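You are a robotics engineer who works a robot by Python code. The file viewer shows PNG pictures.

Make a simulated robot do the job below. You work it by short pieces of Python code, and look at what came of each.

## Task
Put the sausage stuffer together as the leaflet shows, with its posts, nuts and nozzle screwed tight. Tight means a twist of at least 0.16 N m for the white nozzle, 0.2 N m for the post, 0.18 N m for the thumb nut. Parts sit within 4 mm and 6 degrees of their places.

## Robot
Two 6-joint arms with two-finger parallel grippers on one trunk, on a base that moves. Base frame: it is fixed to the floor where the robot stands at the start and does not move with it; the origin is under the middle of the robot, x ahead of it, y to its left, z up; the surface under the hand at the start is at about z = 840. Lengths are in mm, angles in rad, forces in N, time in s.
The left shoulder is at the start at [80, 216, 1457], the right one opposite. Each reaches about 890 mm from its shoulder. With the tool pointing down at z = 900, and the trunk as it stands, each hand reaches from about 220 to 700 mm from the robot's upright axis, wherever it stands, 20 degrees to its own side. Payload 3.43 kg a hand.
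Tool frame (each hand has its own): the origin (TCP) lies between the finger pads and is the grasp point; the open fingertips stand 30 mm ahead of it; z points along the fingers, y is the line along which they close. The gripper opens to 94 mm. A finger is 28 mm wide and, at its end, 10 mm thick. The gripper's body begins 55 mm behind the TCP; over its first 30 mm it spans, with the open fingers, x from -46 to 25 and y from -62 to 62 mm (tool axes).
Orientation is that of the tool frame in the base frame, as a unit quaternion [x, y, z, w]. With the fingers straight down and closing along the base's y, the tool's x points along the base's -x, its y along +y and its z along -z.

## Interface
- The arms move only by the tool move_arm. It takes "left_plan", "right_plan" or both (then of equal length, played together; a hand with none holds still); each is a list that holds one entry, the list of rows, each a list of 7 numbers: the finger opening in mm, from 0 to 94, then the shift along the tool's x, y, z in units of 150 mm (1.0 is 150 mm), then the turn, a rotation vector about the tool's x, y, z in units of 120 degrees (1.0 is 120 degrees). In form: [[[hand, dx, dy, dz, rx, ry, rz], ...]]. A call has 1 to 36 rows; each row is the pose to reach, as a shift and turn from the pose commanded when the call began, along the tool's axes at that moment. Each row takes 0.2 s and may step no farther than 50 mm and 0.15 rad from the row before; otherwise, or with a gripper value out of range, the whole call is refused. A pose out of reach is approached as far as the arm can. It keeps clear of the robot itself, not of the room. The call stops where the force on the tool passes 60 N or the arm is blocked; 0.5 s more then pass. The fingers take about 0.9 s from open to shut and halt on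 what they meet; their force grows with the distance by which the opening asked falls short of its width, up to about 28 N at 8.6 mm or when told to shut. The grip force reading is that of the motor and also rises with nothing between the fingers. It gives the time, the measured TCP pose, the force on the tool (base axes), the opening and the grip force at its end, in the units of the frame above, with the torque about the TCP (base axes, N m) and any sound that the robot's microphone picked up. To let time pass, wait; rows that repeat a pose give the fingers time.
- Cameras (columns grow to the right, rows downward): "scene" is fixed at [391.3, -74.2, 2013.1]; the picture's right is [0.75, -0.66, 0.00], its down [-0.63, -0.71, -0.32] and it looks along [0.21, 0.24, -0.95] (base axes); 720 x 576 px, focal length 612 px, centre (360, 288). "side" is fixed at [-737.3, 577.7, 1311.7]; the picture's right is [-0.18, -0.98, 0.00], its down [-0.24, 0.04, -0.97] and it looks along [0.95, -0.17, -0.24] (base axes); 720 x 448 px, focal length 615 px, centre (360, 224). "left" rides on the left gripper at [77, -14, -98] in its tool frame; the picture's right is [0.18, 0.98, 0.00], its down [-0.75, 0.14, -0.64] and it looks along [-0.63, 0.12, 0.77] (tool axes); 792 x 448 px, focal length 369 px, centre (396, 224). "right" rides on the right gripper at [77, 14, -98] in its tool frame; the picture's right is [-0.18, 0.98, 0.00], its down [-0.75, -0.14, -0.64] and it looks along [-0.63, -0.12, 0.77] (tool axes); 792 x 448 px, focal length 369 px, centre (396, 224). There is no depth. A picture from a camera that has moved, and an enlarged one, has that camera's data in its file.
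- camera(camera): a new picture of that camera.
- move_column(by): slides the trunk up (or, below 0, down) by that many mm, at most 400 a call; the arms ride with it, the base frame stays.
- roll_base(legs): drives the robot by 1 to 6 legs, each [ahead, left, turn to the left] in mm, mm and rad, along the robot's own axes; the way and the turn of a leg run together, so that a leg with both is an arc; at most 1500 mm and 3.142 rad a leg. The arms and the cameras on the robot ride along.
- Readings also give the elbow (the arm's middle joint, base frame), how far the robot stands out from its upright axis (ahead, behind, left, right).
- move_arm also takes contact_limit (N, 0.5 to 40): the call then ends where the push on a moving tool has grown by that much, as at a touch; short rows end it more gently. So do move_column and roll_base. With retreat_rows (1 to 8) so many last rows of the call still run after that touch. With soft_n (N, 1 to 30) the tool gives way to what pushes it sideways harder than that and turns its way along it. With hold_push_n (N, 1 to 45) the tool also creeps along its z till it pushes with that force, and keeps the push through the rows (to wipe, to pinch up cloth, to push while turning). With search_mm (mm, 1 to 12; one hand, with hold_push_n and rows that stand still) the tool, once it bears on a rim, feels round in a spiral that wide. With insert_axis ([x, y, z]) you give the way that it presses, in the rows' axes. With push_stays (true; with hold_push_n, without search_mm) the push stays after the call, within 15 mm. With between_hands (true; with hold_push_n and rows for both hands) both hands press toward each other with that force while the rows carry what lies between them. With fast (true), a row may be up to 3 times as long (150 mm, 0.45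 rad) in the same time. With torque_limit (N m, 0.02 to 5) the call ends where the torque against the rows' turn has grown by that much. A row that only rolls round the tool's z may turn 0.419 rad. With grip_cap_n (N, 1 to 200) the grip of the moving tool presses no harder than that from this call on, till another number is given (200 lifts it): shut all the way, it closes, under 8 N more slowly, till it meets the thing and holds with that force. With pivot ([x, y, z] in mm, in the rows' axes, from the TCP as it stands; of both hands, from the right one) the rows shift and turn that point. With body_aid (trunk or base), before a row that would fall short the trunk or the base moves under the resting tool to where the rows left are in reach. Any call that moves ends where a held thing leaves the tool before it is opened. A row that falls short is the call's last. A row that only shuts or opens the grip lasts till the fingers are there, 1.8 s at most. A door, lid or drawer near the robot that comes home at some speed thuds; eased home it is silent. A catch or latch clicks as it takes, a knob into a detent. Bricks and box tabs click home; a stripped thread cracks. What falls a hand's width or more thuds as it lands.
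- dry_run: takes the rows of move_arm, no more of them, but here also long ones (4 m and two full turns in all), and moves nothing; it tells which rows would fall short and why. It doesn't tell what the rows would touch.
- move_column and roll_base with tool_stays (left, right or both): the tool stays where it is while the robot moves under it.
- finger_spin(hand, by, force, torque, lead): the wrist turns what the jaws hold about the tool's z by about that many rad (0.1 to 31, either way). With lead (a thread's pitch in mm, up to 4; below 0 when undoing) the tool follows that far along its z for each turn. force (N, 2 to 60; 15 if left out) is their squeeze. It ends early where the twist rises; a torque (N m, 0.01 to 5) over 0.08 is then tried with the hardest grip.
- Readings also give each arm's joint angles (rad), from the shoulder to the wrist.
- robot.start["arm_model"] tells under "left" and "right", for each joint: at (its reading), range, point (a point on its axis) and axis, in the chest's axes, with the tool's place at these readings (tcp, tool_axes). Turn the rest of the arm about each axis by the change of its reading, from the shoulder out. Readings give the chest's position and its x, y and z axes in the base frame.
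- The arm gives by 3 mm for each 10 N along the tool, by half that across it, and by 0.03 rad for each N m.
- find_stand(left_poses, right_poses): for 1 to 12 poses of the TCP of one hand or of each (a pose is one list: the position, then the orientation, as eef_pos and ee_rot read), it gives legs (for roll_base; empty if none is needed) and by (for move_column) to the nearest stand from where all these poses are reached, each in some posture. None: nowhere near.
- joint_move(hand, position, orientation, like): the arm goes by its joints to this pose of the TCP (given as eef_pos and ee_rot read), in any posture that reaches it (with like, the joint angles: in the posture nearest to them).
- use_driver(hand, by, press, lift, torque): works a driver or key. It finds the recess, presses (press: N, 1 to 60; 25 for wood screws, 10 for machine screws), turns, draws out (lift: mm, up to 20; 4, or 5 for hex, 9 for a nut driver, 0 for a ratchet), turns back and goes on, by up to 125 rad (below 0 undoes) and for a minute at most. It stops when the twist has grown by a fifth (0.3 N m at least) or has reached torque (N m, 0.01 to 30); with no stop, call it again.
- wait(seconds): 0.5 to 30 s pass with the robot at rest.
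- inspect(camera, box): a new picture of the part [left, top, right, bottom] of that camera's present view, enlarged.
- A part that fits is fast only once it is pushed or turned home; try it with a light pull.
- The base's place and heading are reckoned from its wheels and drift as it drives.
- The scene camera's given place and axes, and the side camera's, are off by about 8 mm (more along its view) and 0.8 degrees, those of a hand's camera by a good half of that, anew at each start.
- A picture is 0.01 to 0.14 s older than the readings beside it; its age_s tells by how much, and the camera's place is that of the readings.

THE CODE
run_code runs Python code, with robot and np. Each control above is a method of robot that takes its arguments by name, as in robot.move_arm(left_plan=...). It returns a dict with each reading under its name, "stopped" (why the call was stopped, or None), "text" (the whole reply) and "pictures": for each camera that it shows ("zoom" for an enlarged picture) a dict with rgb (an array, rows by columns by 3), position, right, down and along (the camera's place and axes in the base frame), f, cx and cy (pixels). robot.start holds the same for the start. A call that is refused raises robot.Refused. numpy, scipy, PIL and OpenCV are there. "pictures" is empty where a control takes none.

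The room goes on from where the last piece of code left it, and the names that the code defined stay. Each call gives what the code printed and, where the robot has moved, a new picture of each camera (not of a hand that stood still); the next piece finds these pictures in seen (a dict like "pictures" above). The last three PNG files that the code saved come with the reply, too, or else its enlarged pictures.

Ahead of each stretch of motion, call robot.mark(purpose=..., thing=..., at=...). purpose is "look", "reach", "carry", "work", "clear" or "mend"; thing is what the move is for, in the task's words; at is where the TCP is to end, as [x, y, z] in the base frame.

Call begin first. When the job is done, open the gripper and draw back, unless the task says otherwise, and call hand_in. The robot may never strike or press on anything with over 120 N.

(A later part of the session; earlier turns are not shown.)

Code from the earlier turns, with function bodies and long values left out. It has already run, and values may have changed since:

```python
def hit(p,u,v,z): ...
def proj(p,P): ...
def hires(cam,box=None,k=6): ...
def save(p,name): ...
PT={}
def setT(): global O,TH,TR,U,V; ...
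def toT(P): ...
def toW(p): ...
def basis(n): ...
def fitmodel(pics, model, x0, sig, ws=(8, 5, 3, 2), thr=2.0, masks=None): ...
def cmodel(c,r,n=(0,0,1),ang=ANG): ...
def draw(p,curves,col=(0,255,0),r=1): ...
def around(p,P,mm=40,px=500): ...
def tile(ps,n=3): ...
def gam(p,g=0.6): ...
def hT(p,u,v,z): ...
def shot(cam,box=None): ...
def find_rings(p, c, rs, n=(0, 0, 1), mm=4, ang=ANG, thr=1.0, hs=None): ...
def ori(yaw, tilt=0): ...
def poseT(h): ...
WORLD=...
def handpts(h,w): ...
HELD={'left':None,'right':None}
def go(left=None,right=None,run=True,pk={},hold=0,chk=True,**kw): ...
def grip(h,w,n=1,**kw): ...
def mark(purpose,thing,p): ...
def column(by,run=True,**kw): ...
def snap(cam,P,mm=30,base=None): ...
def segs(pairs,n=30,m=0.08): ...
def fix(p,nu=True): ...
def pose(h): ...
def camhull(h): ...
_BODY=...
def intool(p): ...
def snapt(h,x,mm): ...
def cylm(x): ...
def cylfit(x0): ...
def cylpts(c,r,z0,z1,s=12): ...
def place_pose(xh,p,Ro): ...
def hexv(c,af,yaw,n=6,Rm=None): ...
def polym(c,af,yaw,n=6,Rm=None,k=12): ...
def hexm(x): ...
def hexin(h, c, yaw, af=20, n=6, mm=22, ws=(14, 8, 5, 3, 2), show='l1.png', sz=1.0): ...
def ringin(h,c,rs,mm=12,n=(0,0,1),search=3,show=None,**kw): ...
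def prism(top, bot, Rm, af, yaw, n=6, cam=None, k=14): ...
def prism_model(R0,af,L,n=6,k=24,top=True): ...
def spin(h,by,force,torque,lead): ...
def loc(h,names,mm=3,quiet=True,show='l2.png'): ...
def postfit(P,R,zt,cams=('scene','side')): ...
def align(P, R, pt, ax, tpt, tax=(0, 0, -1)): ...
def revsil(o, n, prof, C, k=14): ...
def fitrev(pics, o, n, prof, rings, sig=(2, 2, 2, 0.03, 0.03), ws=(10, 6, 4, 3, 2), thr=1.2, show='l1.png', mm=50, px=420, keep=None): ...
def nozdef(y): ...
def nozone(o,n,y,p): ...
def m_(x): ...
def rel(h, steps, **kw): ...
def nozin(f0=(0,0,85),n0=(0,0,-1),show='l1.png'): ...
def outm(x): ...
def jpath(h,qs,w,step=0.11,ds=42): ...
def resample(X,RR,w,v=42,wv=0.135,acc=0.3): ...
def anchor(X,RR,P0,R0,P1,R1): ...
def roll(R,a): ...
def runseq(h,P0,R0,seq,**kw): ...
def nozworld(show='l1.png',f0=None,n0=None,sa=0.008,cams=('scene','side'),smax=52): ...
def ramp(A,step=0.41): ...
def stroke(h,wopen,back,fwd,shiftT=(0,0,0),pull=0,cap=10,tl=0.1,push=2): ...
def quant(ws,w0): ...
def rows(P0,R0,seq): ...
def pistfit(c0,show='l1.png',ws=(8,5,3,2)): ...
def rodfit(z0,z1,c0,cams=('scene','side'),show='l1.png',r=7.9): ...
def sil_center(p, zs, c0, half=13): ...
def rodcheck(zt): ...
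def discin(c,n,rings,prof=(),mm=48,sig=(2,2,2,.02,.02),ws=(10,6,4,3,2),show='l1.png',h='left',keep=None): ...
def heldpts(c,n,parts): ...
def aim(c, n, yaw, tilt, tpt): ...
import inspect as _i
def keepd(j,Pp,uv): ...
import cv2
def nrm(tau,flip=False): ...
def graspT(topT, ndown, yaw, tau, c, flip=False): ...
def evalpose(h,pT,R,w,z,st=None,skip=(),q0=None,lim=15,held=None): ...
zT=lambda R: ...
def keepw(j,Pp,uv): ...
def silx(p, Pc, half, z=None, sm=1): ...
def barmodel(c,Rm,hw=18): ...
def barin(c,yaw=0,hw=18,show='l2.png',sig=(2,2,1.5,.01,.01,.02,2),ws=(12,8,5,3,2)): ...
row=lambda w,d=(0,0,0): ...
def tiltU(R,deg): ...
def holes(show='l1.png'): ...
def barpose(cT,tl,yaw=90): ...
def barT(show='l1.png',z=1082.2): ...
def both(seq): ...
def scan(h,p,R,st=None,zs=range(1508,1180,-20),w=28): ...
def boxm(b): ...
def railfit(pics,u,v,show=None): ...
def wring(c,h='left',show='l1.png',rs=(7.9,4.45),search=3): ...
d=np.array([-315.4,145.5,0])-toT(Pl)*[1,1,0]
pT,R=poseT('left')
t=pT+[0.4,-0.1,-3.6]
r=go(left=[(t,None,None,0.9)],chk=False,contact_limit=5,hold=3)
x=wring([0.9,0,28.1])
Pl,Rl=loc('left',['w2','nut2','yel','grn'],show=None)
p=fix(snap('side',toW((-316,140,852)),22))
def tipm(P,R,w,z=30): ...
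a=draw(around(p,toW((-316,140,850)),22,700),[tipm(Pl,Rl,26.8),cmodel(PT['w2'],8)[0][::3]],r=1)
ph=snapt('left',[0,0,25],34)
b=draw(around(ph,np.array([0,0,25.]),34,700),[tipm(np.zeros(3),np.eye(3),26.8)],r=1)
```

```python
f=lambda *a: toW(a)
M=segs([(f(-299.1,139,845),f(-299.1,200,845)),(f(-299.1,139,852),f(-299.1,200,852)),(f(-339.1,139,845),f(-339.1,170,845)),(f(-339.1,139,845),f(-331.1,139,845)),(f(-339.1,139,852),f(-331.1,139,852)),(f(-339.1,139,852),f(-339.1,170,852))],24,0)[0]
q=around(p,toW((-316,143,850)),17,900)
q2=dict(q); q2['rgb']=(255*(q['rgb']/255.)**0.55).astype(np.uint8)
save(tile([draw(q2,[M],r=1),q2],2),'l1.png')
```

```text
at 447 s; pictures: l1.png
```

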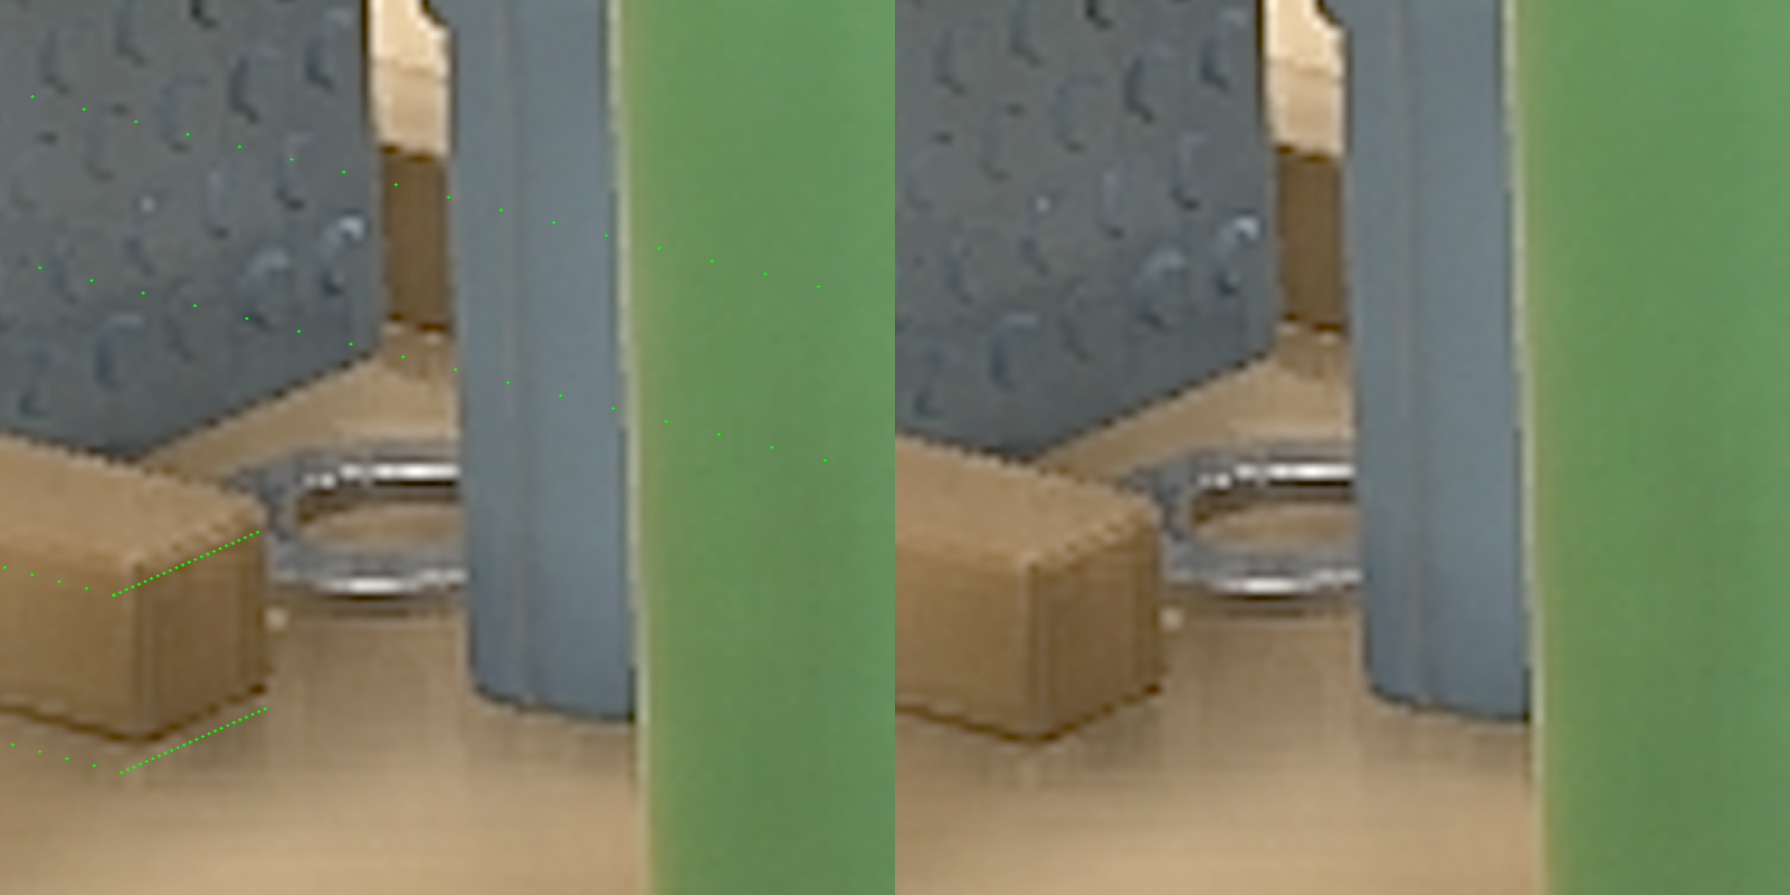

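```python
r=rel('left',[(27,0,0,0.5,0,0,0),(8,0,0,0.5,0,0,0)],grip_cap_n=9)
x=wring([1.0,0,28.5])
p=fix(snap('side',toW((-316,140,855)),22)); save(gam(around(p,toW((-316,143,850)),17,600)),'l2.png')
```

```text
t 449.0 stopped None chest z 1506.4 ["left joints allow a turn about the tool's z of: [1.571, -4.363]"]
  left [-314.59  144.74  877.7 ] ytr [-90.09  -0.21  -0.09] F [ 0.42 -0.71  1.1 ] M [ 0.04 -0.01 -0.02] w 14.4 gf 7.3 q [ 0.43  0.52  0.76 -0.   -1.28 -1.4 ]
washer in tool [ 2.34 -0.06 28.5 ] {'n': 237, 'inl': 0.87, 'med': 0.25, 'q': 3.6, 'shift': array([ 0.17, -1.13]), 'scale': -3.1, 'ppm': 14.5}
at 449 s; pictures: scene, left, side, l1.png, l2.png
```

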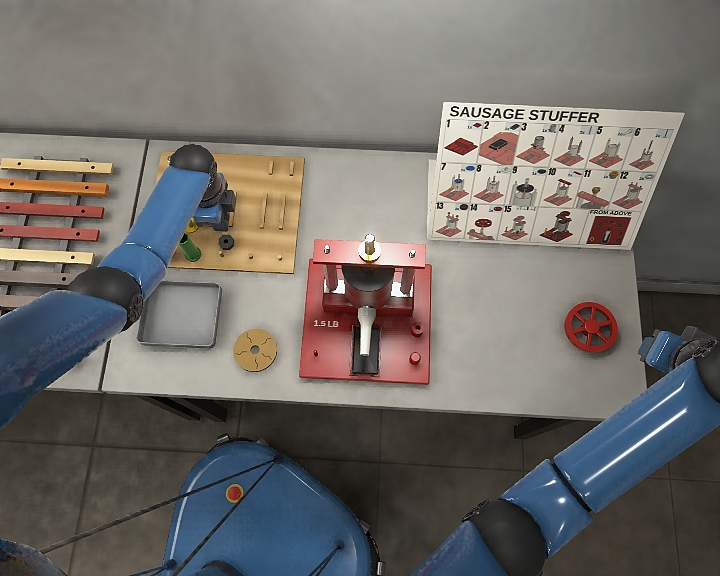

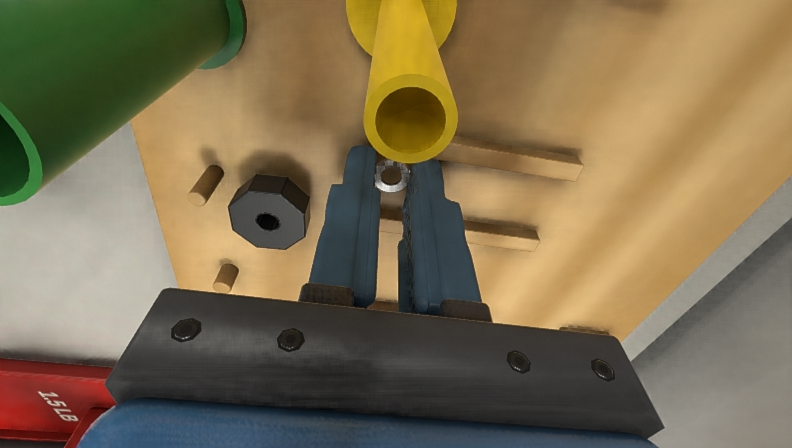

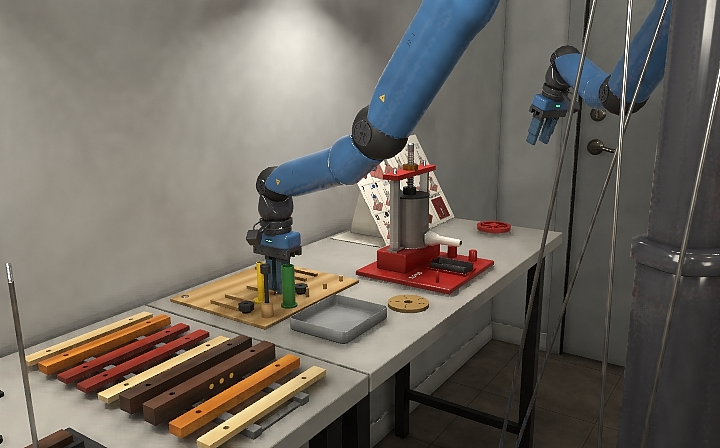

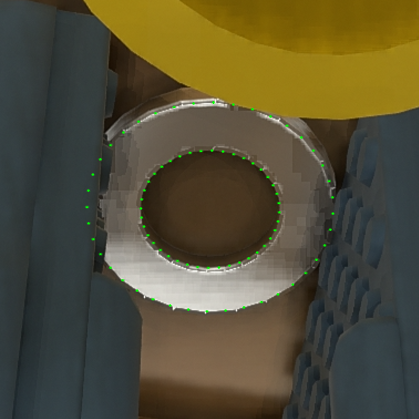

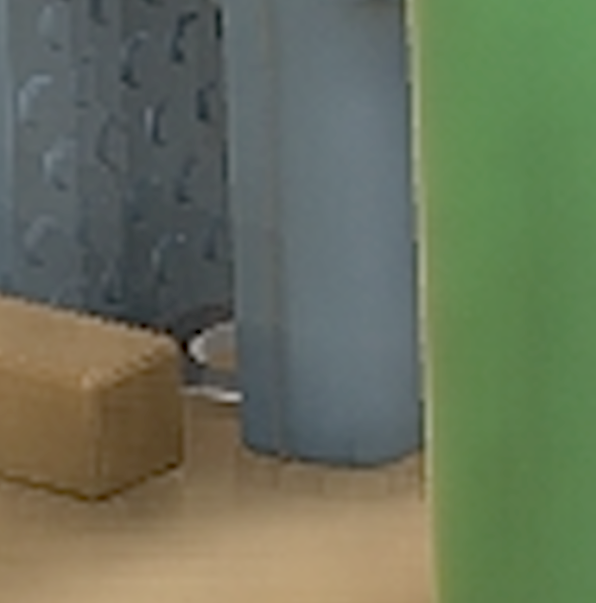

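```python
pT,R=poseT('left'); cw1=np.array([2.3,0,28.6]); HELD['left']=None
Rt=ori(-61); tg=np.array([70,0,1102.])-TR.T@(Rt@cw1)
Wp=[(pT+[0,0,70],None,None,16),((-150,125,1075),ori(-76),None),((-10,80,1142),Rt,None),(tg+[-8,12,8],None,None,22),(tg,None,None,8)]
s=go(left=Wp,run=False,pk=dict(blend=35,v=36))
```

```text
left 23 rows; ikerr 0.0 margins [1.44 1.4  0.55 2.86 0.06 1.6 ] qend [-0.33  0.76  1.14  0.   -1.9  -0.14] near {'board': (8.5, 0), 'rail2': (2.7, 0), 'rail3': (2.4, 0), 'psR': (4.6, 22)}
every row is in reach
at 449 s; pictures: scene, side
```

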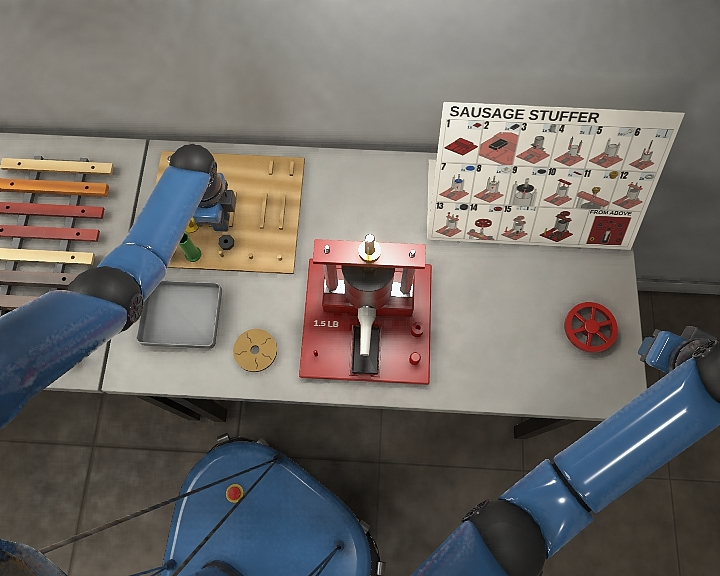

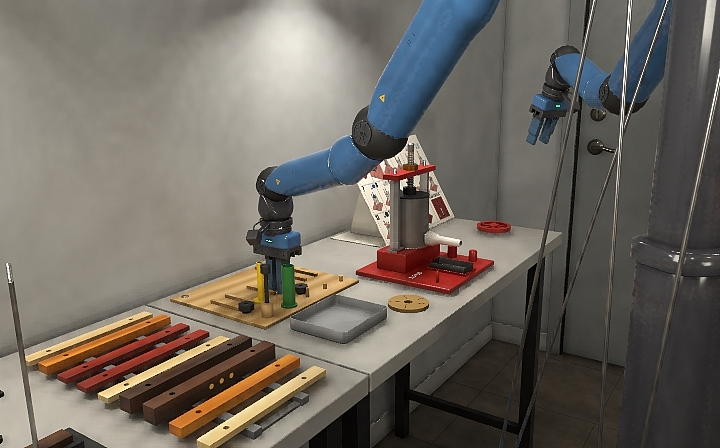

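```python
tg=tg+[0,0,1.5]
Wp=[(pT+[0,0,70],None,None,16),((-150,125,1075),ori(-76),None),((-10,80,1142),Rt,None),(tg+[-8,12,8],None,None,22),(tg,None,None,8)]
mark('carry','washer',tg)
r=go(left=Wp,pk=dict(blend=35,v=36),chk=False)
P,R=pose('left')
ph=snapt('left',[2,0,33],16); save(gam(around(ph,np.array([2,0,33.]),16,600),.8),'l1.png')
p=fix(snap('side',toW((70,0,1100)),22)); save(gam(around(p,toW((70,0,1100)),20,600),.8),'l2.png')
```

```text
t 454.7 stopped None chest z 1506.4 ["left joints allow a turn about the tool's z of: [2.793, -3.142]"]
  left [  69.75    4.82 1131.1 ] ytr [-61.07   0.03  -0.23] F [0.43 0.84 0.7 ] M [0.02 0.01 0.  ] w 14.4 gf 6.9 q [-0.33  0.76  1.14  0.   -1.9  -0.14]
at 455 s; pictures: scene, left, side, l1.png, l2.png
```

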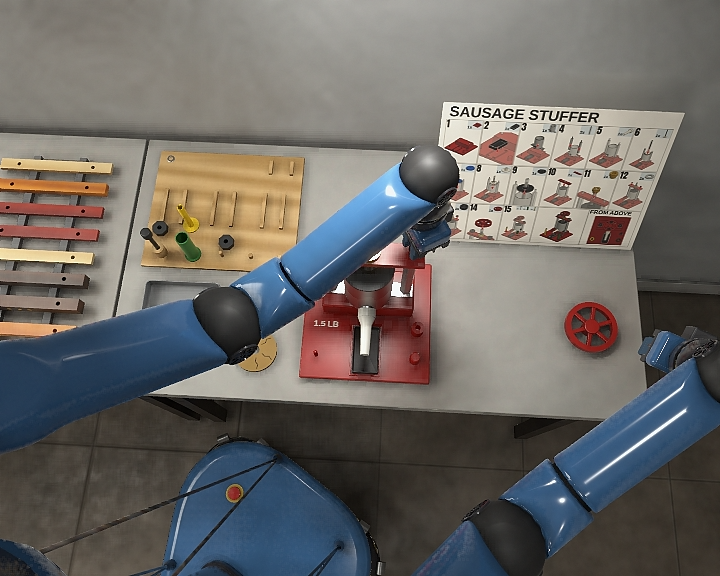

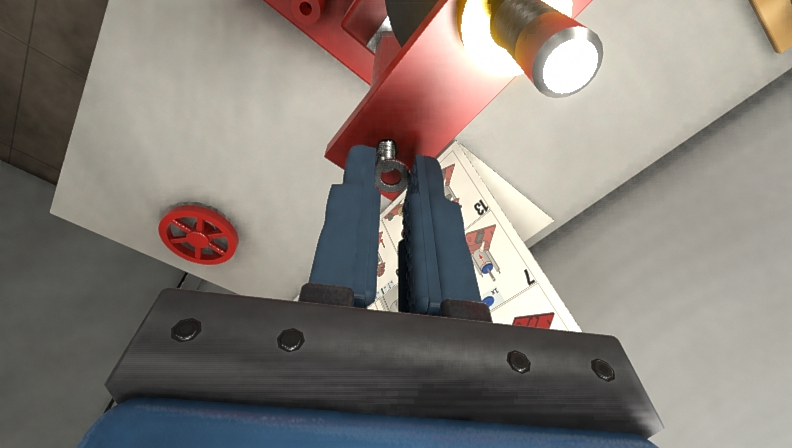

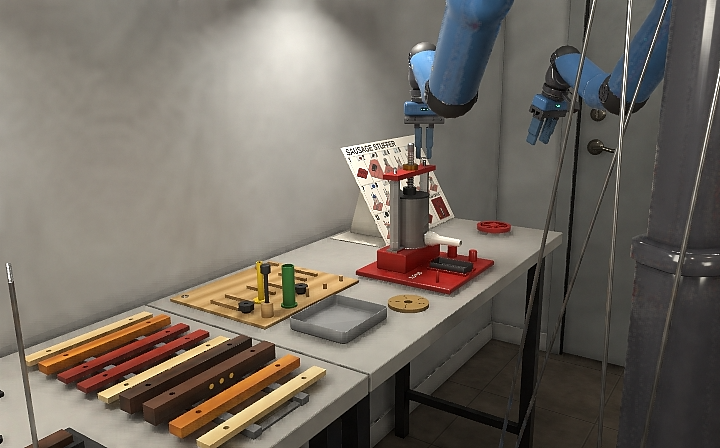

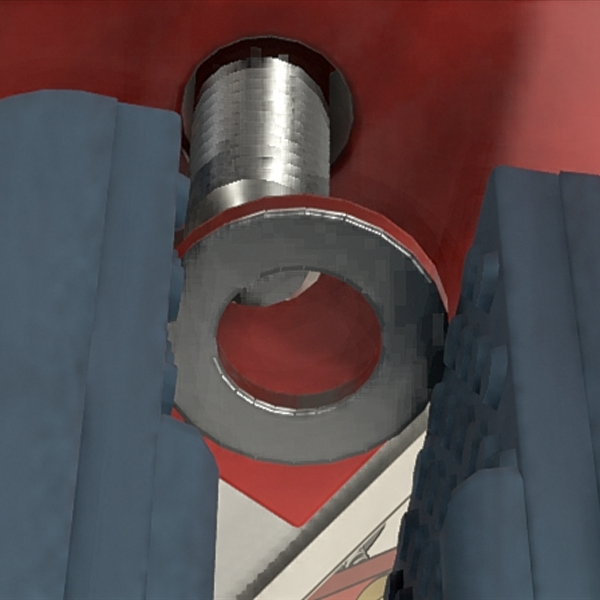

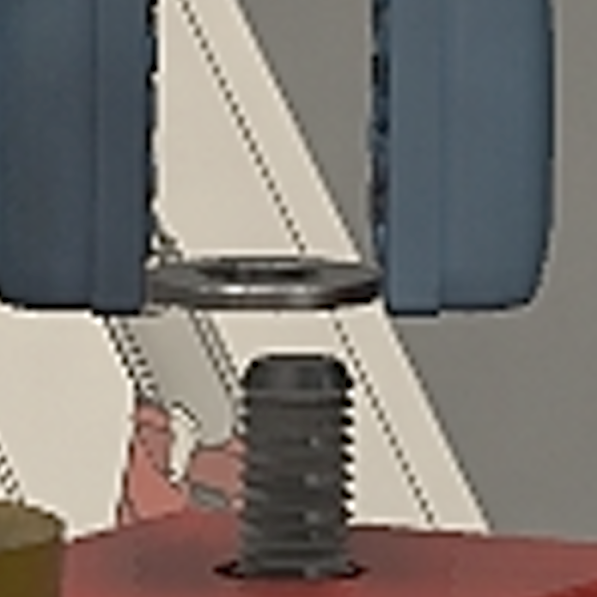

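```python
def wash_stud(dz,st,zw=28.6,show='l1.png',c0=None):
    P,R=pose('left'); s0=R.T@(toW(st)-P); ph=snapt('left',[2,0,zw+4],16)
    cw_=np.array([2.3,0,zw]) if c0 is None else c0
    uv,i,Pp=find_rings(ph,cw_,[7.7,4.35],(0,0,1),2); cw_=hit(ph,*uv,zw); print('washer',cw_,i)
    zs=zw+dz; W_=cmodel(cw_,8.3,(0,0,1))[0]; from matplotlib.path import Path as MP
    outer=MP(proj(ph,W_)); inner=MP(proj(ph,cmodel(cw_+[0,0,.8],3.7,(0,0,1))[0])); outer2=MP(proj(ph,W_+[0,0,1.8]))
    def mod(x):
        o=np.array([x[0],x[1],zs]); M=[revsil(o,np.array([0,0,1.]),[[(1.5,3.9),(10,3.9)]],ph['position']),cmodel(o+[0,0,1.05],4.0,(0,0,1),np.linspace(-1.2,1.2,30)+PH0),cmodel(o,2.95,(0,0,1),np.linspace(-1.2,1.2,20)+PH0+np.pi)]
        return np.vstack([m[0] for m in M]),np.vstack([m[1] for m in M])
    a,b=basis(np.array([0,0,1.])); d=ph['position']-cw_; PH0=np.arctan2(d@b,d@a)
    vis=lambda P_,uv: inner.contains_points(uv)|~(outer.contains_points(uv)|outer2.contains_points(uv))
    x,i=fitmodel([ph],mod,s0[:2],(2,2),(16,10,6,4,3),1.0,[vis]); print('stud',x,'pred',s0,i)
    save(draw(gam(around(ph,np.array([2,0,zw+4.]),16,600),.8),[mod(x)[0],Pp[::4]],r=.8),show)
    return cw_,x
try:
    import matplotlib; print('mpl ok')
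except Exception as e:
    print(e)
    import sys,types
    class MP_:
        def __init__(s,v): s.v=np.asarray(v,np.float32)
        def contains_points(s,uv): return np.array([cv2.pointPolygonTest(s.v,(float(a),float(b)),False)>0 for a,b in uv])
    m=types.ModuleType('matplotlib'); m2=types.ModuleType('matplotlib.path'); m2.Path=MP_; sys.modules['matplotlib']=m; sys.modules['matplotlib.path']=m2
cw1,xs=wash_stud(5.9,(70,0,1096)); print('shift in tool',xs-cw1[:2])
```

```text
No module named 'matplotlib'
washer [ 2.41 -0.03 28.6 ] {'n': 226, 'inl': 0.64, 'med': 0.55, 'q': 2.8, 'shift': array([-0.01, -0.1 ]), 'scale': 1.0, 'ppm': 14.3}
stud [ 3.39 -2.56] pred [ 2.48 -3.28 35.1 ] {'n': 46, 'inl': 0.59, 'med': 0.66}
shift in tool [ 0.98 -2.53]
at 455 s; pictures: l1.png
```

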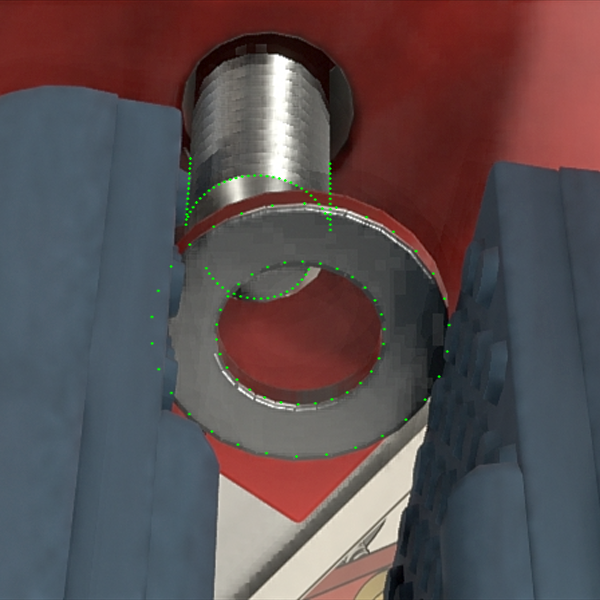

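```python
P,R=pose('left'); t=toT(P+R@np.array([0.9,-2.3,2.5]))
r=go(left=[(t,None,None,2)],chk=False)
def sidegap(st):
    p=fix(snap('side',toW(st)+[0,0,2],20)); return p
p=sidegap((70,0,1096)); save(gam(around(p,toW((70,0,1098)),12,600),.8),'l2.png')
cw1,xs=wash_stud(3.4,(70,0,1096)); print('shift in tool',xs-cw1[:2])
```

```text
t 455.6 stopped None chest z 1506.4 ["left joints allow a turn about the tool's z of: [2.793, -3.142]"]
  left [  71.66   -0.01 1128.9 ] ytr [-61.07   0.03  -0.23] F [ 0.92  0.63 -0.2 ] M [-0.01 -0.01  0.03] w 14.4 gf 7.3 q [-0.33  0.75  1.15  0.   -1.9  -0.14]
washer [ 2.42 -0.04 28.6 ] {'n': 228, 'inl': 0.61, 'med': 0.58, 'q': 2.8, 'shift': array([-0.02, -0.1 ]), 'scale': 0.9, 'ppm': 14.3}
stud [1.68 0.37] pred [ 1.02  0.88 32.99] {'n': 20, 'inl': 0.8, 'med': 0.28}
shift in tool [-0.73  0.4 ]
at 456 s; pictures: scene, side, l2.png, l1.png
```

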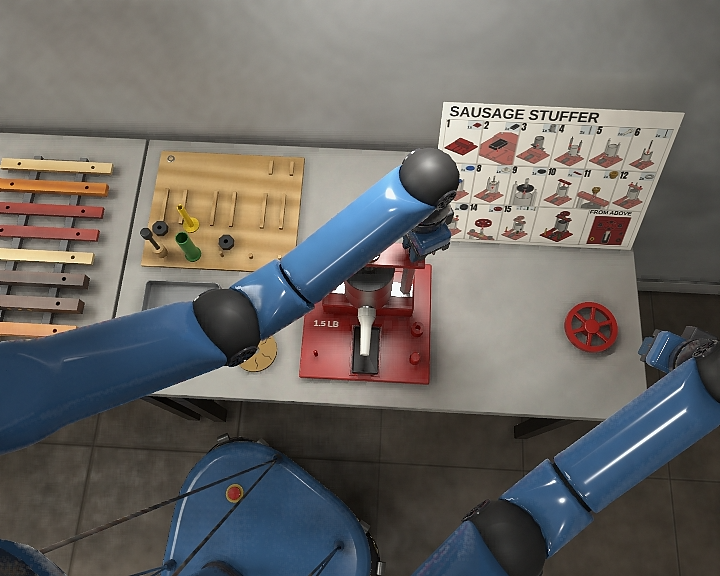

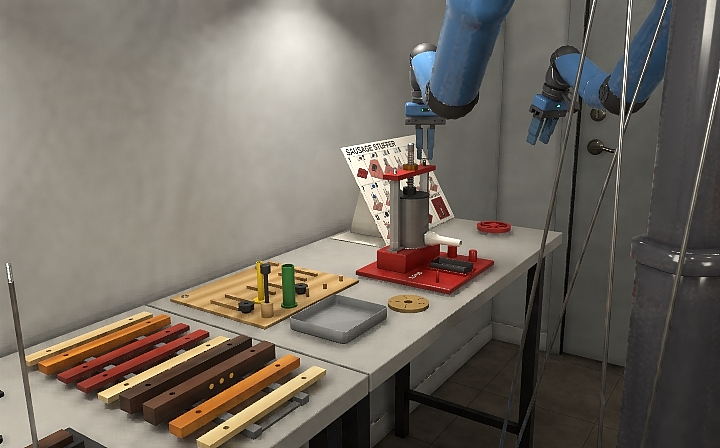

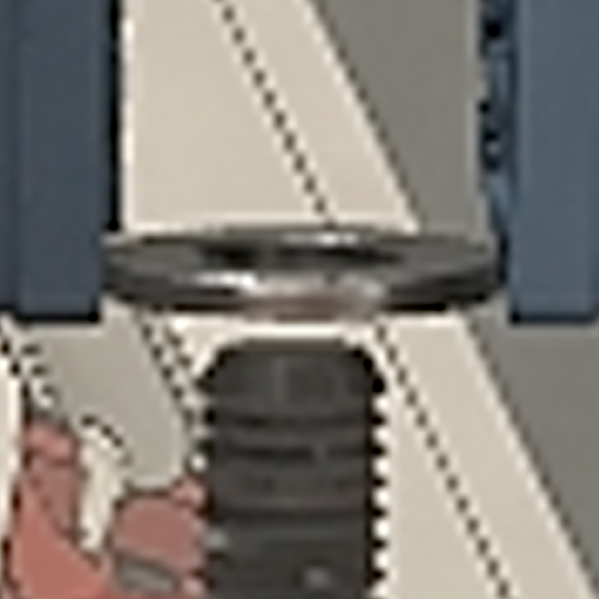

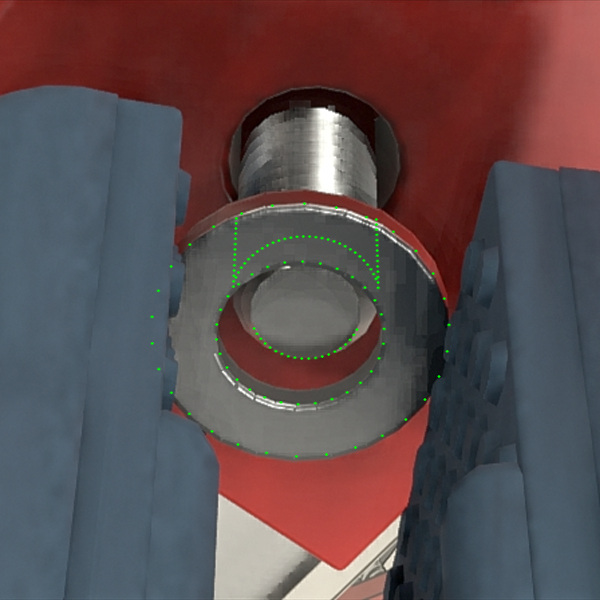

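```python
P,R=pose('left'); t0=toT(P+R@np.array([-0.8,0.25,0])); t=t0+[0,0,-15.6]
mark('carry','washer',t)
r=go(left=[(t0+[0,0,-1],None,None,1),(t0+[0,0,-6],None,None,1.5),(t,None,None,2.5)],chk=False,contact_limit=4)
p=sidegap((70,0,1086)); save(gam(around(p,toW((70,0,1088)),16,600),.8),'l2.png')
ph=snapt('left',[2,0,26],16); save(gam(around(ph,np.array([2,0,26.]),16,600),.8),'l1.png')
```

```text
t 457.9 stopped None chest z 1506.4 ["left joints allow a turn about the tool's z of: [2.793, -3.142]"]
  left [  71.12    1.55 1115.2 ] ytr [-61.07  -0.08  -0.24] F [-1.14 -1.26  0.9 ] M [-0.05  0.02  0.  ] w 14.4 gf 7.0 q [-0.33  0.75  1.11  0.   -1.86 -0.14]
at 458 s; pictures: scene, left, side, l2.png, l1.png
```

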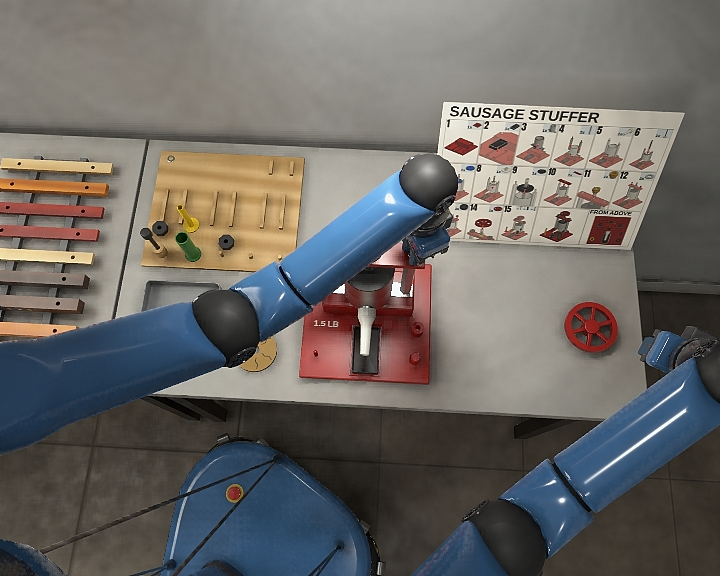

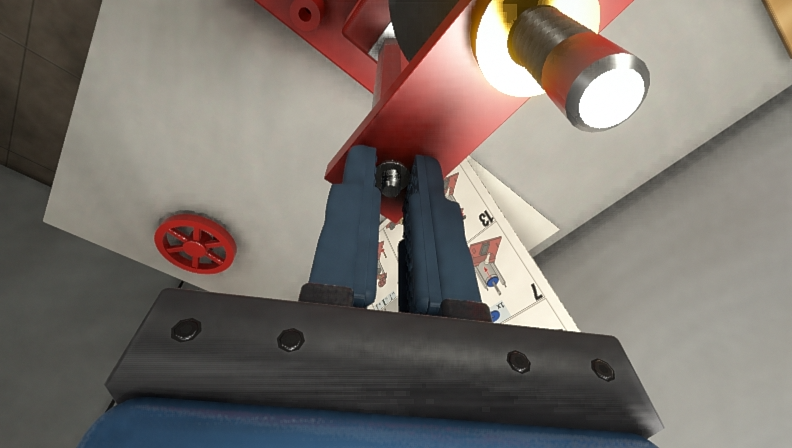

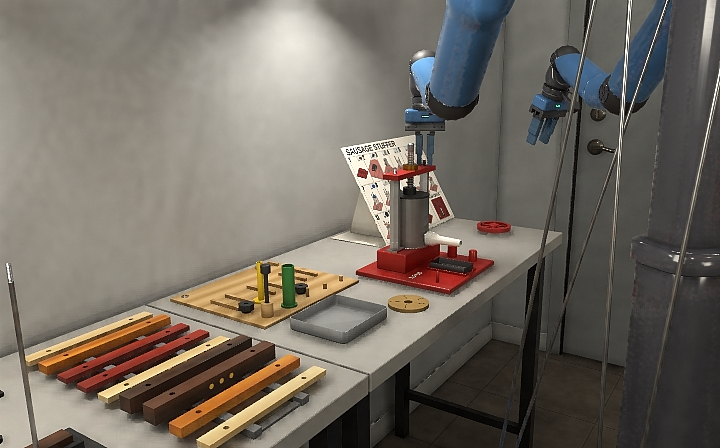

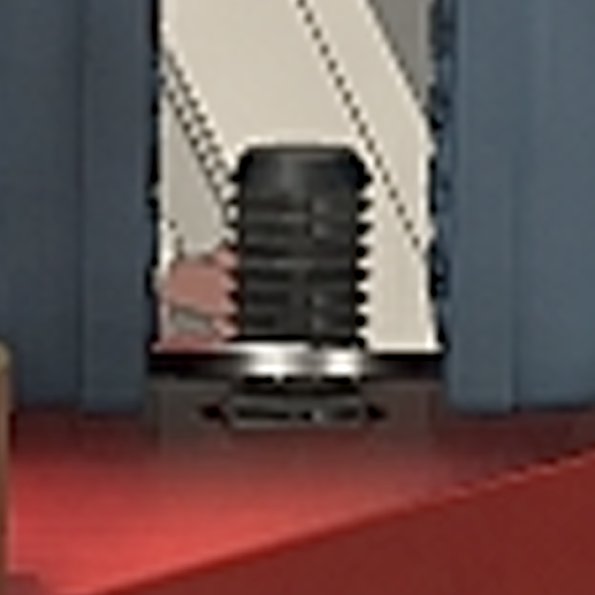

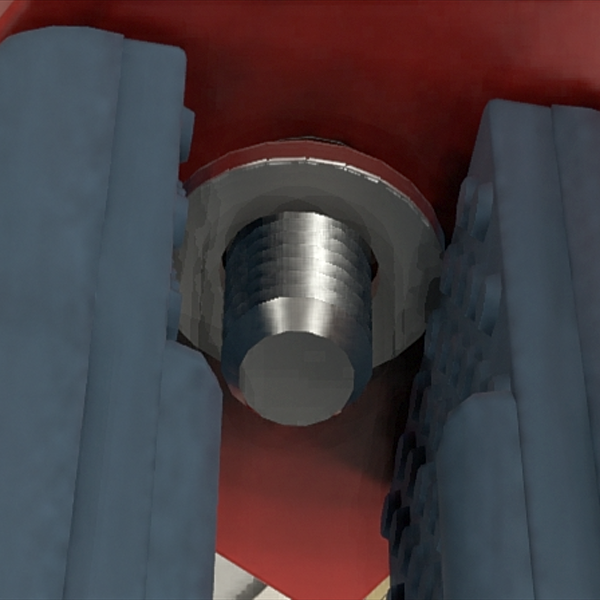

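```python
pT,R=poseT('left')
mark('clear','washer',pT)
r=grip('left',27)
pT,R=poseT('left'); DZ=-230; preW1=toT(PT['w1'])*[1,1,0]+[0.5,0.5,896]
Wp=[(pT+[0,0,24],None,None,12),((0,80,1140),None,None),((-200,195,1135),ori(-50),None),(preW1-[0,0,DZ],ori(-39),None)]
s=go(left=Wp,run=False,pk=dict(blend=30))
print(evalpose('right',poseT('right')[0]+[0,0,DZ],pose('right')[1],40,1506.4+DZ,lim=50))
print(evalpose('left',preW1,ori(-39),27,1506.4+DZ,lim=50),evalpose('left',preW1-[0,0,19],ori(-39),27,1506.4+DZ,lim=50))
save(np.zeros((8,8,3),np.uint8),'l1.png')
```

```text
t 458.4 stopped None chest z 1506.4 ["left joints allow a turn about the tool's z of: [2.793, -3.142]"]
  left [  71.47    1.47 1114.5 ] ytr [-61.07  -0.08  -0.24] F [ 0.07 -0.21 -0.5 ] M [-0.02  0.02  0.02] w 26.3 gf 0.2 q [-0.33  0.75  1.11  0.   -1.86 -0.14]
left 19 rows; ikerr 0.0 margins [1.2  1.14 0.35 2.86 0.05 2.25] qend [ 0.67  1.03  0.6   0.   -1.63 -0.75] near {'psR': (9.4, 0), 'bar': (9.1, 0), 'wall': (-3.3, 18)}
every row is in reach
(np.float64(0.0), np.float64(0.42), array([ 0.29,  0.73,  1.18,  0.16, -1.59, -0.43]), {'table': 38.8, 'wheel': 45.6})
(np.float64(0.0), np.float64(0.35), array([ 0.67,  1.03,  0.6 ,  0.  , -1.63, -0.75]), {'table': 27.7, 'wall': -3.3, 'board': 21.0}) (np.float64(0.0), np.float64(0.26), array([ 0.67,  1.04,  0.51,  0.  , -1.55, -0.75]), {'table': 8.7, 'wall': -3.3, 'board': 2.0})
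at 458 s; pictures: scene, left, side, l1.png
```

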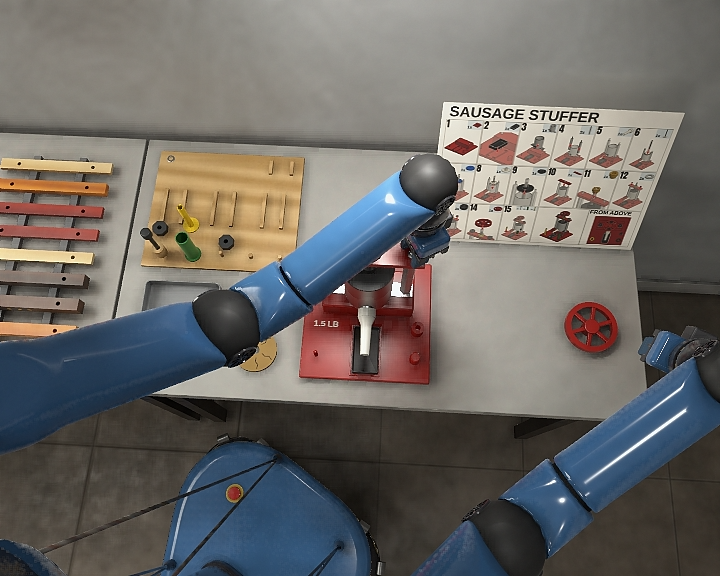

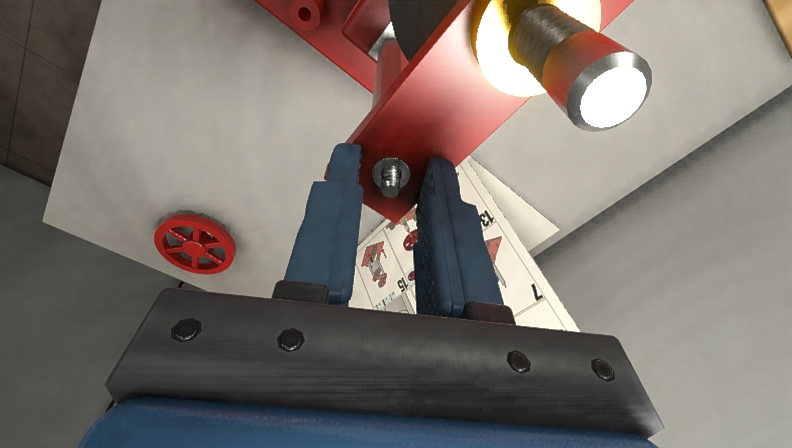

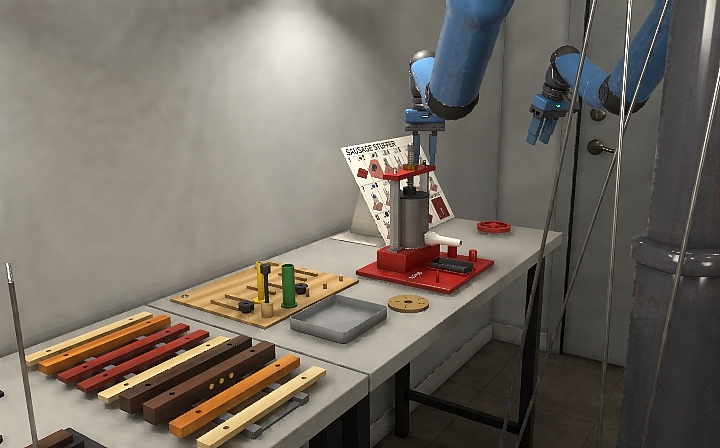

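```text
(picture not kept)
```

```python
print(WORLD['wall'],WORLD['table'])
X0=handpts('left',27)
for yaw in(-60,-39,-25,-10,0,10,25,39):
    X=toT(toW(preW1)+X0@ori(yaw).T); k=X[:,1].argmax(); print(yaw,X[k].round(1),X0[k].round(0))
p=fix(snap('scene',toW((-445,330,838)),90)); p2=fix(snap('side',toW((-480,330,850)),90))
M=segs([(toW((-560,vv,837.8)),toW((-350,vv,837.8))) for vv in(320,330,340,350,360)],30,0)[0]
save(tile([draw(gam(around(p,toW((-445,330,838)),90,600)),[M],r=.7),draw(gam(around(p2,toW((-480,330,850)),90,600)),[M],r=.7)],2),'l1.png')
```

```text
('b', -1400, 900, 345, 500, 0, 2000) ('b', -1400, 545, -215, 345, 800, 838.3)
-60 [-449.5  349.9  970. ] [-24.  51. -74.]
-39 [-439.1  348.3  996. ] [ -46.   30. -100.]
-25 [-452.5  348.1  996. ] [ -46.   30. -100.]
-10 [-466.3  344.2  996. ] [ -46.   30. -100.]
0 [-431.9  339.7  996. ] [ -46.  -13. -100.]
10 [-423.2  344.2  996. ] [ -46.  -30. -100.]
25 [-437.   348.1  996. ] [ -46.  -30. -100.]
39 [-450.4  348.3  996. ] [ -46.  -30. -100.]
at 458 s; pictures: l1.png
```

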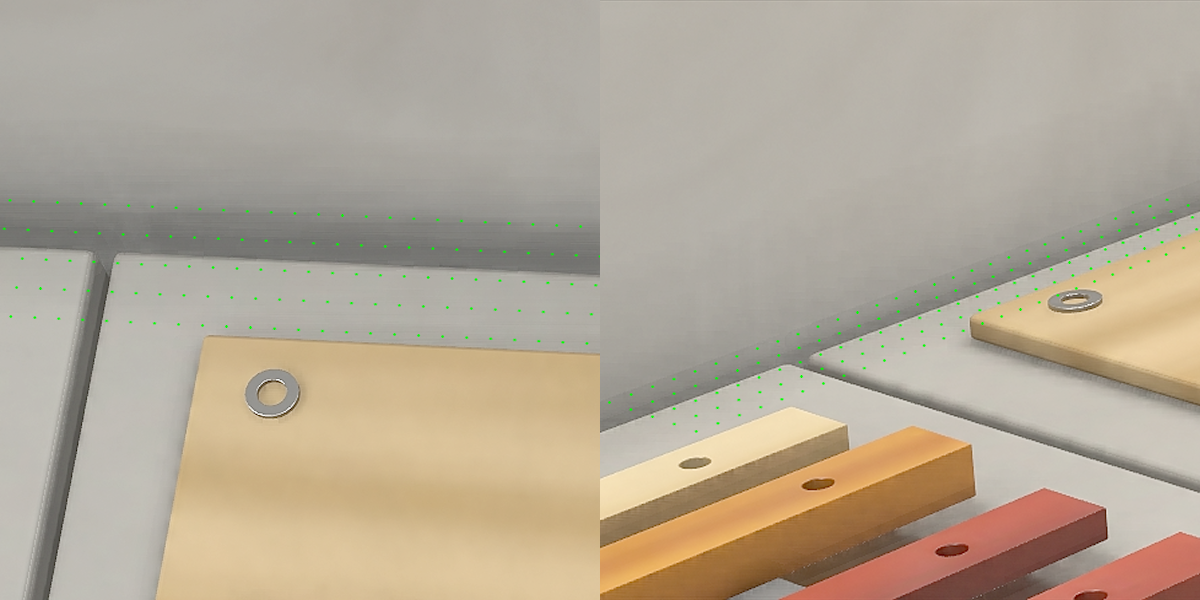

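```python
p=fix(shot('scene',[620,250,720,330]))
M=segs([(toW((700,vv,0)),toW((1600,vv,0))) for vv in(340,380,420,460)],60,0)[0]
save(draw(gam(p,.7),[M],r=1),'l1.png')
print(hT(p,700,420,0),hT(p,300,370,0))
```

```text
[1191.55  299.28    0.  ] [1004.08  314.23    0.  ]
at 458 s; pictures: l1.png
```

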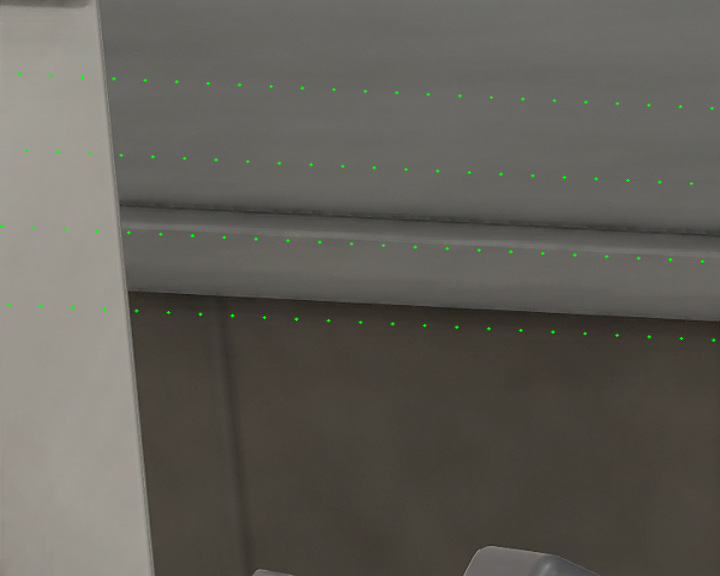

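```python
WORLD['wall']=('b',-1400,900,360,500,0,2000)
Wp=[(pT+[0,0,24],None,None,12),((0,80,1140),None,None),((-200,190,1135),ori(-38),None),(preW1-[0,0,DZ],ori(-8),None)]
mark('reach','washer',preW1)
r=go(left=Wp,pk=dict(blend=30))
r=column(DZ)
P,R=pose('left'); c0=R.T@(PT['w1']-P); print(c0)
x=wring(c0,rs=(7.8,4.4),search=5)
p=fix(snap('side',PT['w1']+[0,0,10],40)); save(gam(around(p,PT['w1']+[0,0,10],36,600),.8),'l2.png')
```

```text
left 19 rows; ikerr 0.0 margins [1.2  1.14 0.35 2.86 0.04 2.68] qend [ 0.67  1.03  0.6   0.   -1.63 -0.21] near {'psR': (9.4, 0), 'bar': (9.1, 0), 'wall': (14.2, 18)}
t 462.6 stopped None chest z 1506.4 ["left joints allow a turn about the tool's z of: [2.793, -3.142]"]
  left [-445.75  290.87 1126.4 ] ytr [-7.86  0.18  0.18] F [ 0.99  0.13 -0.3 ] M [0.   0.01 0.  ] w 26.3 gf 0.1 q [ 0.67  1.    0.64 -0.   -1.64 -0.21]
left 6 rows; ikerr 0.0 margins [1.2  1.16 0.39 2.86 0.36 2.79] qend [ 0.67  1.    0.64 -0.   -1.64 -0.21] near {}
right 6 rows; ikerr 0.0 margins [1.57 1.43 0.93 2.71 0.42 2.57] qend [ 0.29  0.73  1.18  0.16 -1.59 -0.43] near {}
t 466.0 stopped None chest z 1277.7 []
  left [-446.95  290.81  895.6 ] ytr [-8.08  0.18  0.18] F [-0.28  0.29 -0.4 ] M [ 0.01 -0.02  0.04] w 26.3 gf 0.1 q [ 0.67  1.    0.64 -0.   -1.64 -0.21]
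  right [ 438.85 -163.17  911.8 ] ytr [-24.71  20.5   -0.06] F [ 0.   0.  -0.1] M [-0.02 -0.01 -0.01] w 39.7 gf 0.0 q [ 0.29  0.73  1.18  0.16 -1.59 -0.43]
[-2.44 -0.75 48.48]
washer in tool [-2.98 -0.91 48.48] {'n': 240, 'inl': 0.56, 'med': 0.78, 'q': 3.8, 'shift': array([-0.24,  0.44]), 'scale': 0.9, 'ppm': 13.0}
at 466 s; pictures: scene, right, left, side, l1.png, l2.png
```

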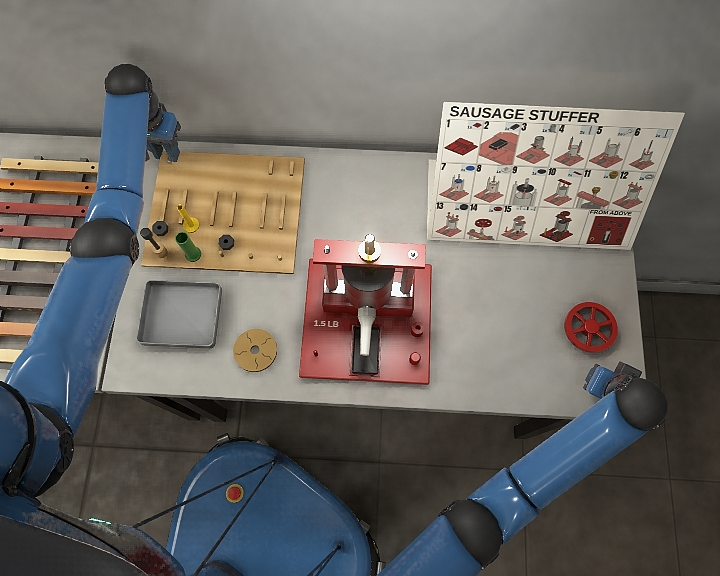

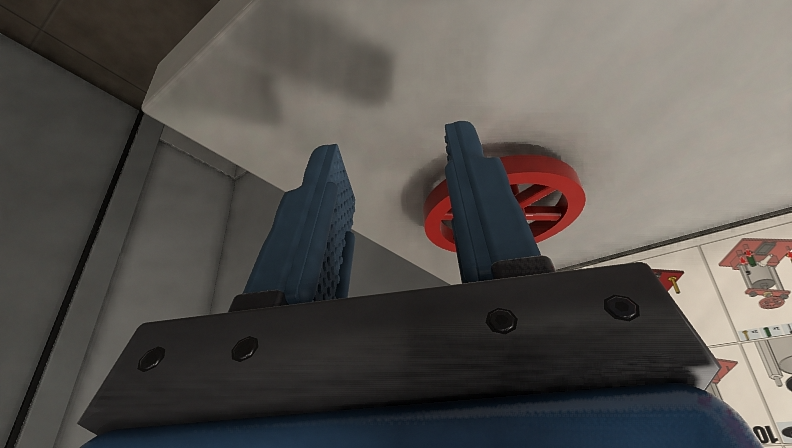

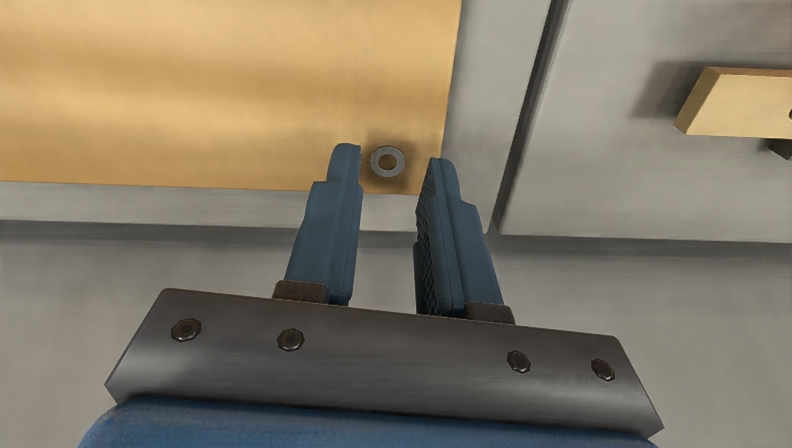

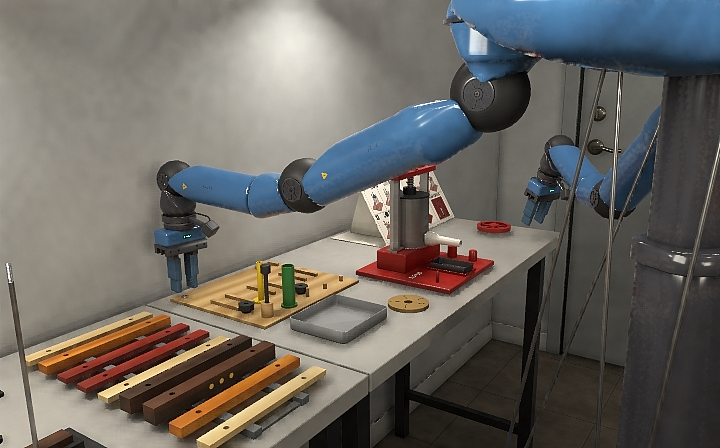

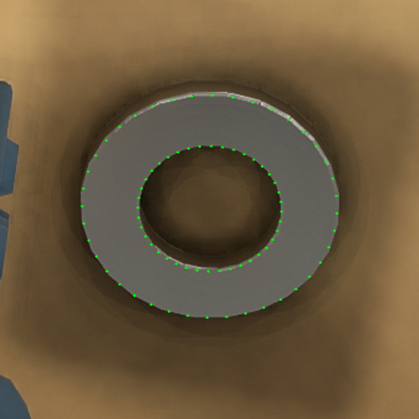

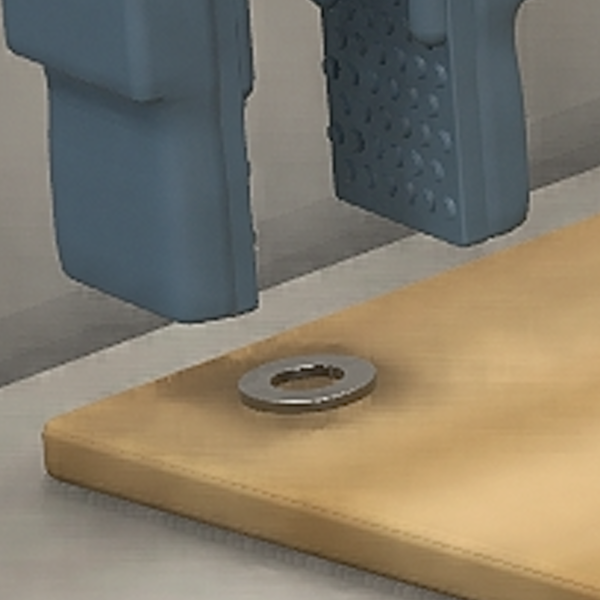

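```python
WH3=fix(snap('right',toW((438,-41,850)),60))
P,R=pose('left'); t0=toT(P+R@np.array([-3.2,-0.9,0])); t=t0+[0,0,-21.5]
mark('reach','washer',t)
r=go(left=[(t0+[0,0,-8],None,None,4),(t0+[0,0,-15],None,None,4),(t,None,None,1.0)],chk=False,contact_limit=3)
x=wring([0.3,0,28.6],rs=(7.8,4.4))
p=fix(snap('side',PT['w1']+[0,0,3],25)); save(tile([gam(around(p,PT['w1']+[0,0,3],22,600),.8),gam(around(WH3,toW((438,-41,850)),58,600),.7)],2),'l2.png')
```

```text
t 468.4 stopped stopped in row 10 (left hand): the force on the tool changed by as much as was asked; the commanded pose now lies on the row's line, as far along as the tool got chest z 1277.6 ["left joints allow a turn about the tool's z of: [2.793, -3.142]", "stopped in row 10 (left hand): the force on the tool changed by as much as was asked; the commanded pose now lies on the row's line, as far along as the tool got"]
  left [-446.47  294.77  877.1 ] ytr [-8.08  0.15  0.07] F [ 0.21 -0.21  1.1 ] M [ 0.01 -0.01  0.02] w 26.3 gf 0.0 q [ 0.67  1.05  0.5  -0.   -1.54 -0.21]
washer in tool [ 2.27 -0.58 28.6 ] {'n': 240, 'inl': 0.57, 'med': 0.8, 'q': 3.7, 'shift': array([-0.24, -1.73]), 'scale': 0.2, 'ppm': 14.5}
at 468 s; pictures: scene, left, side, l1.png, l2.png
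```

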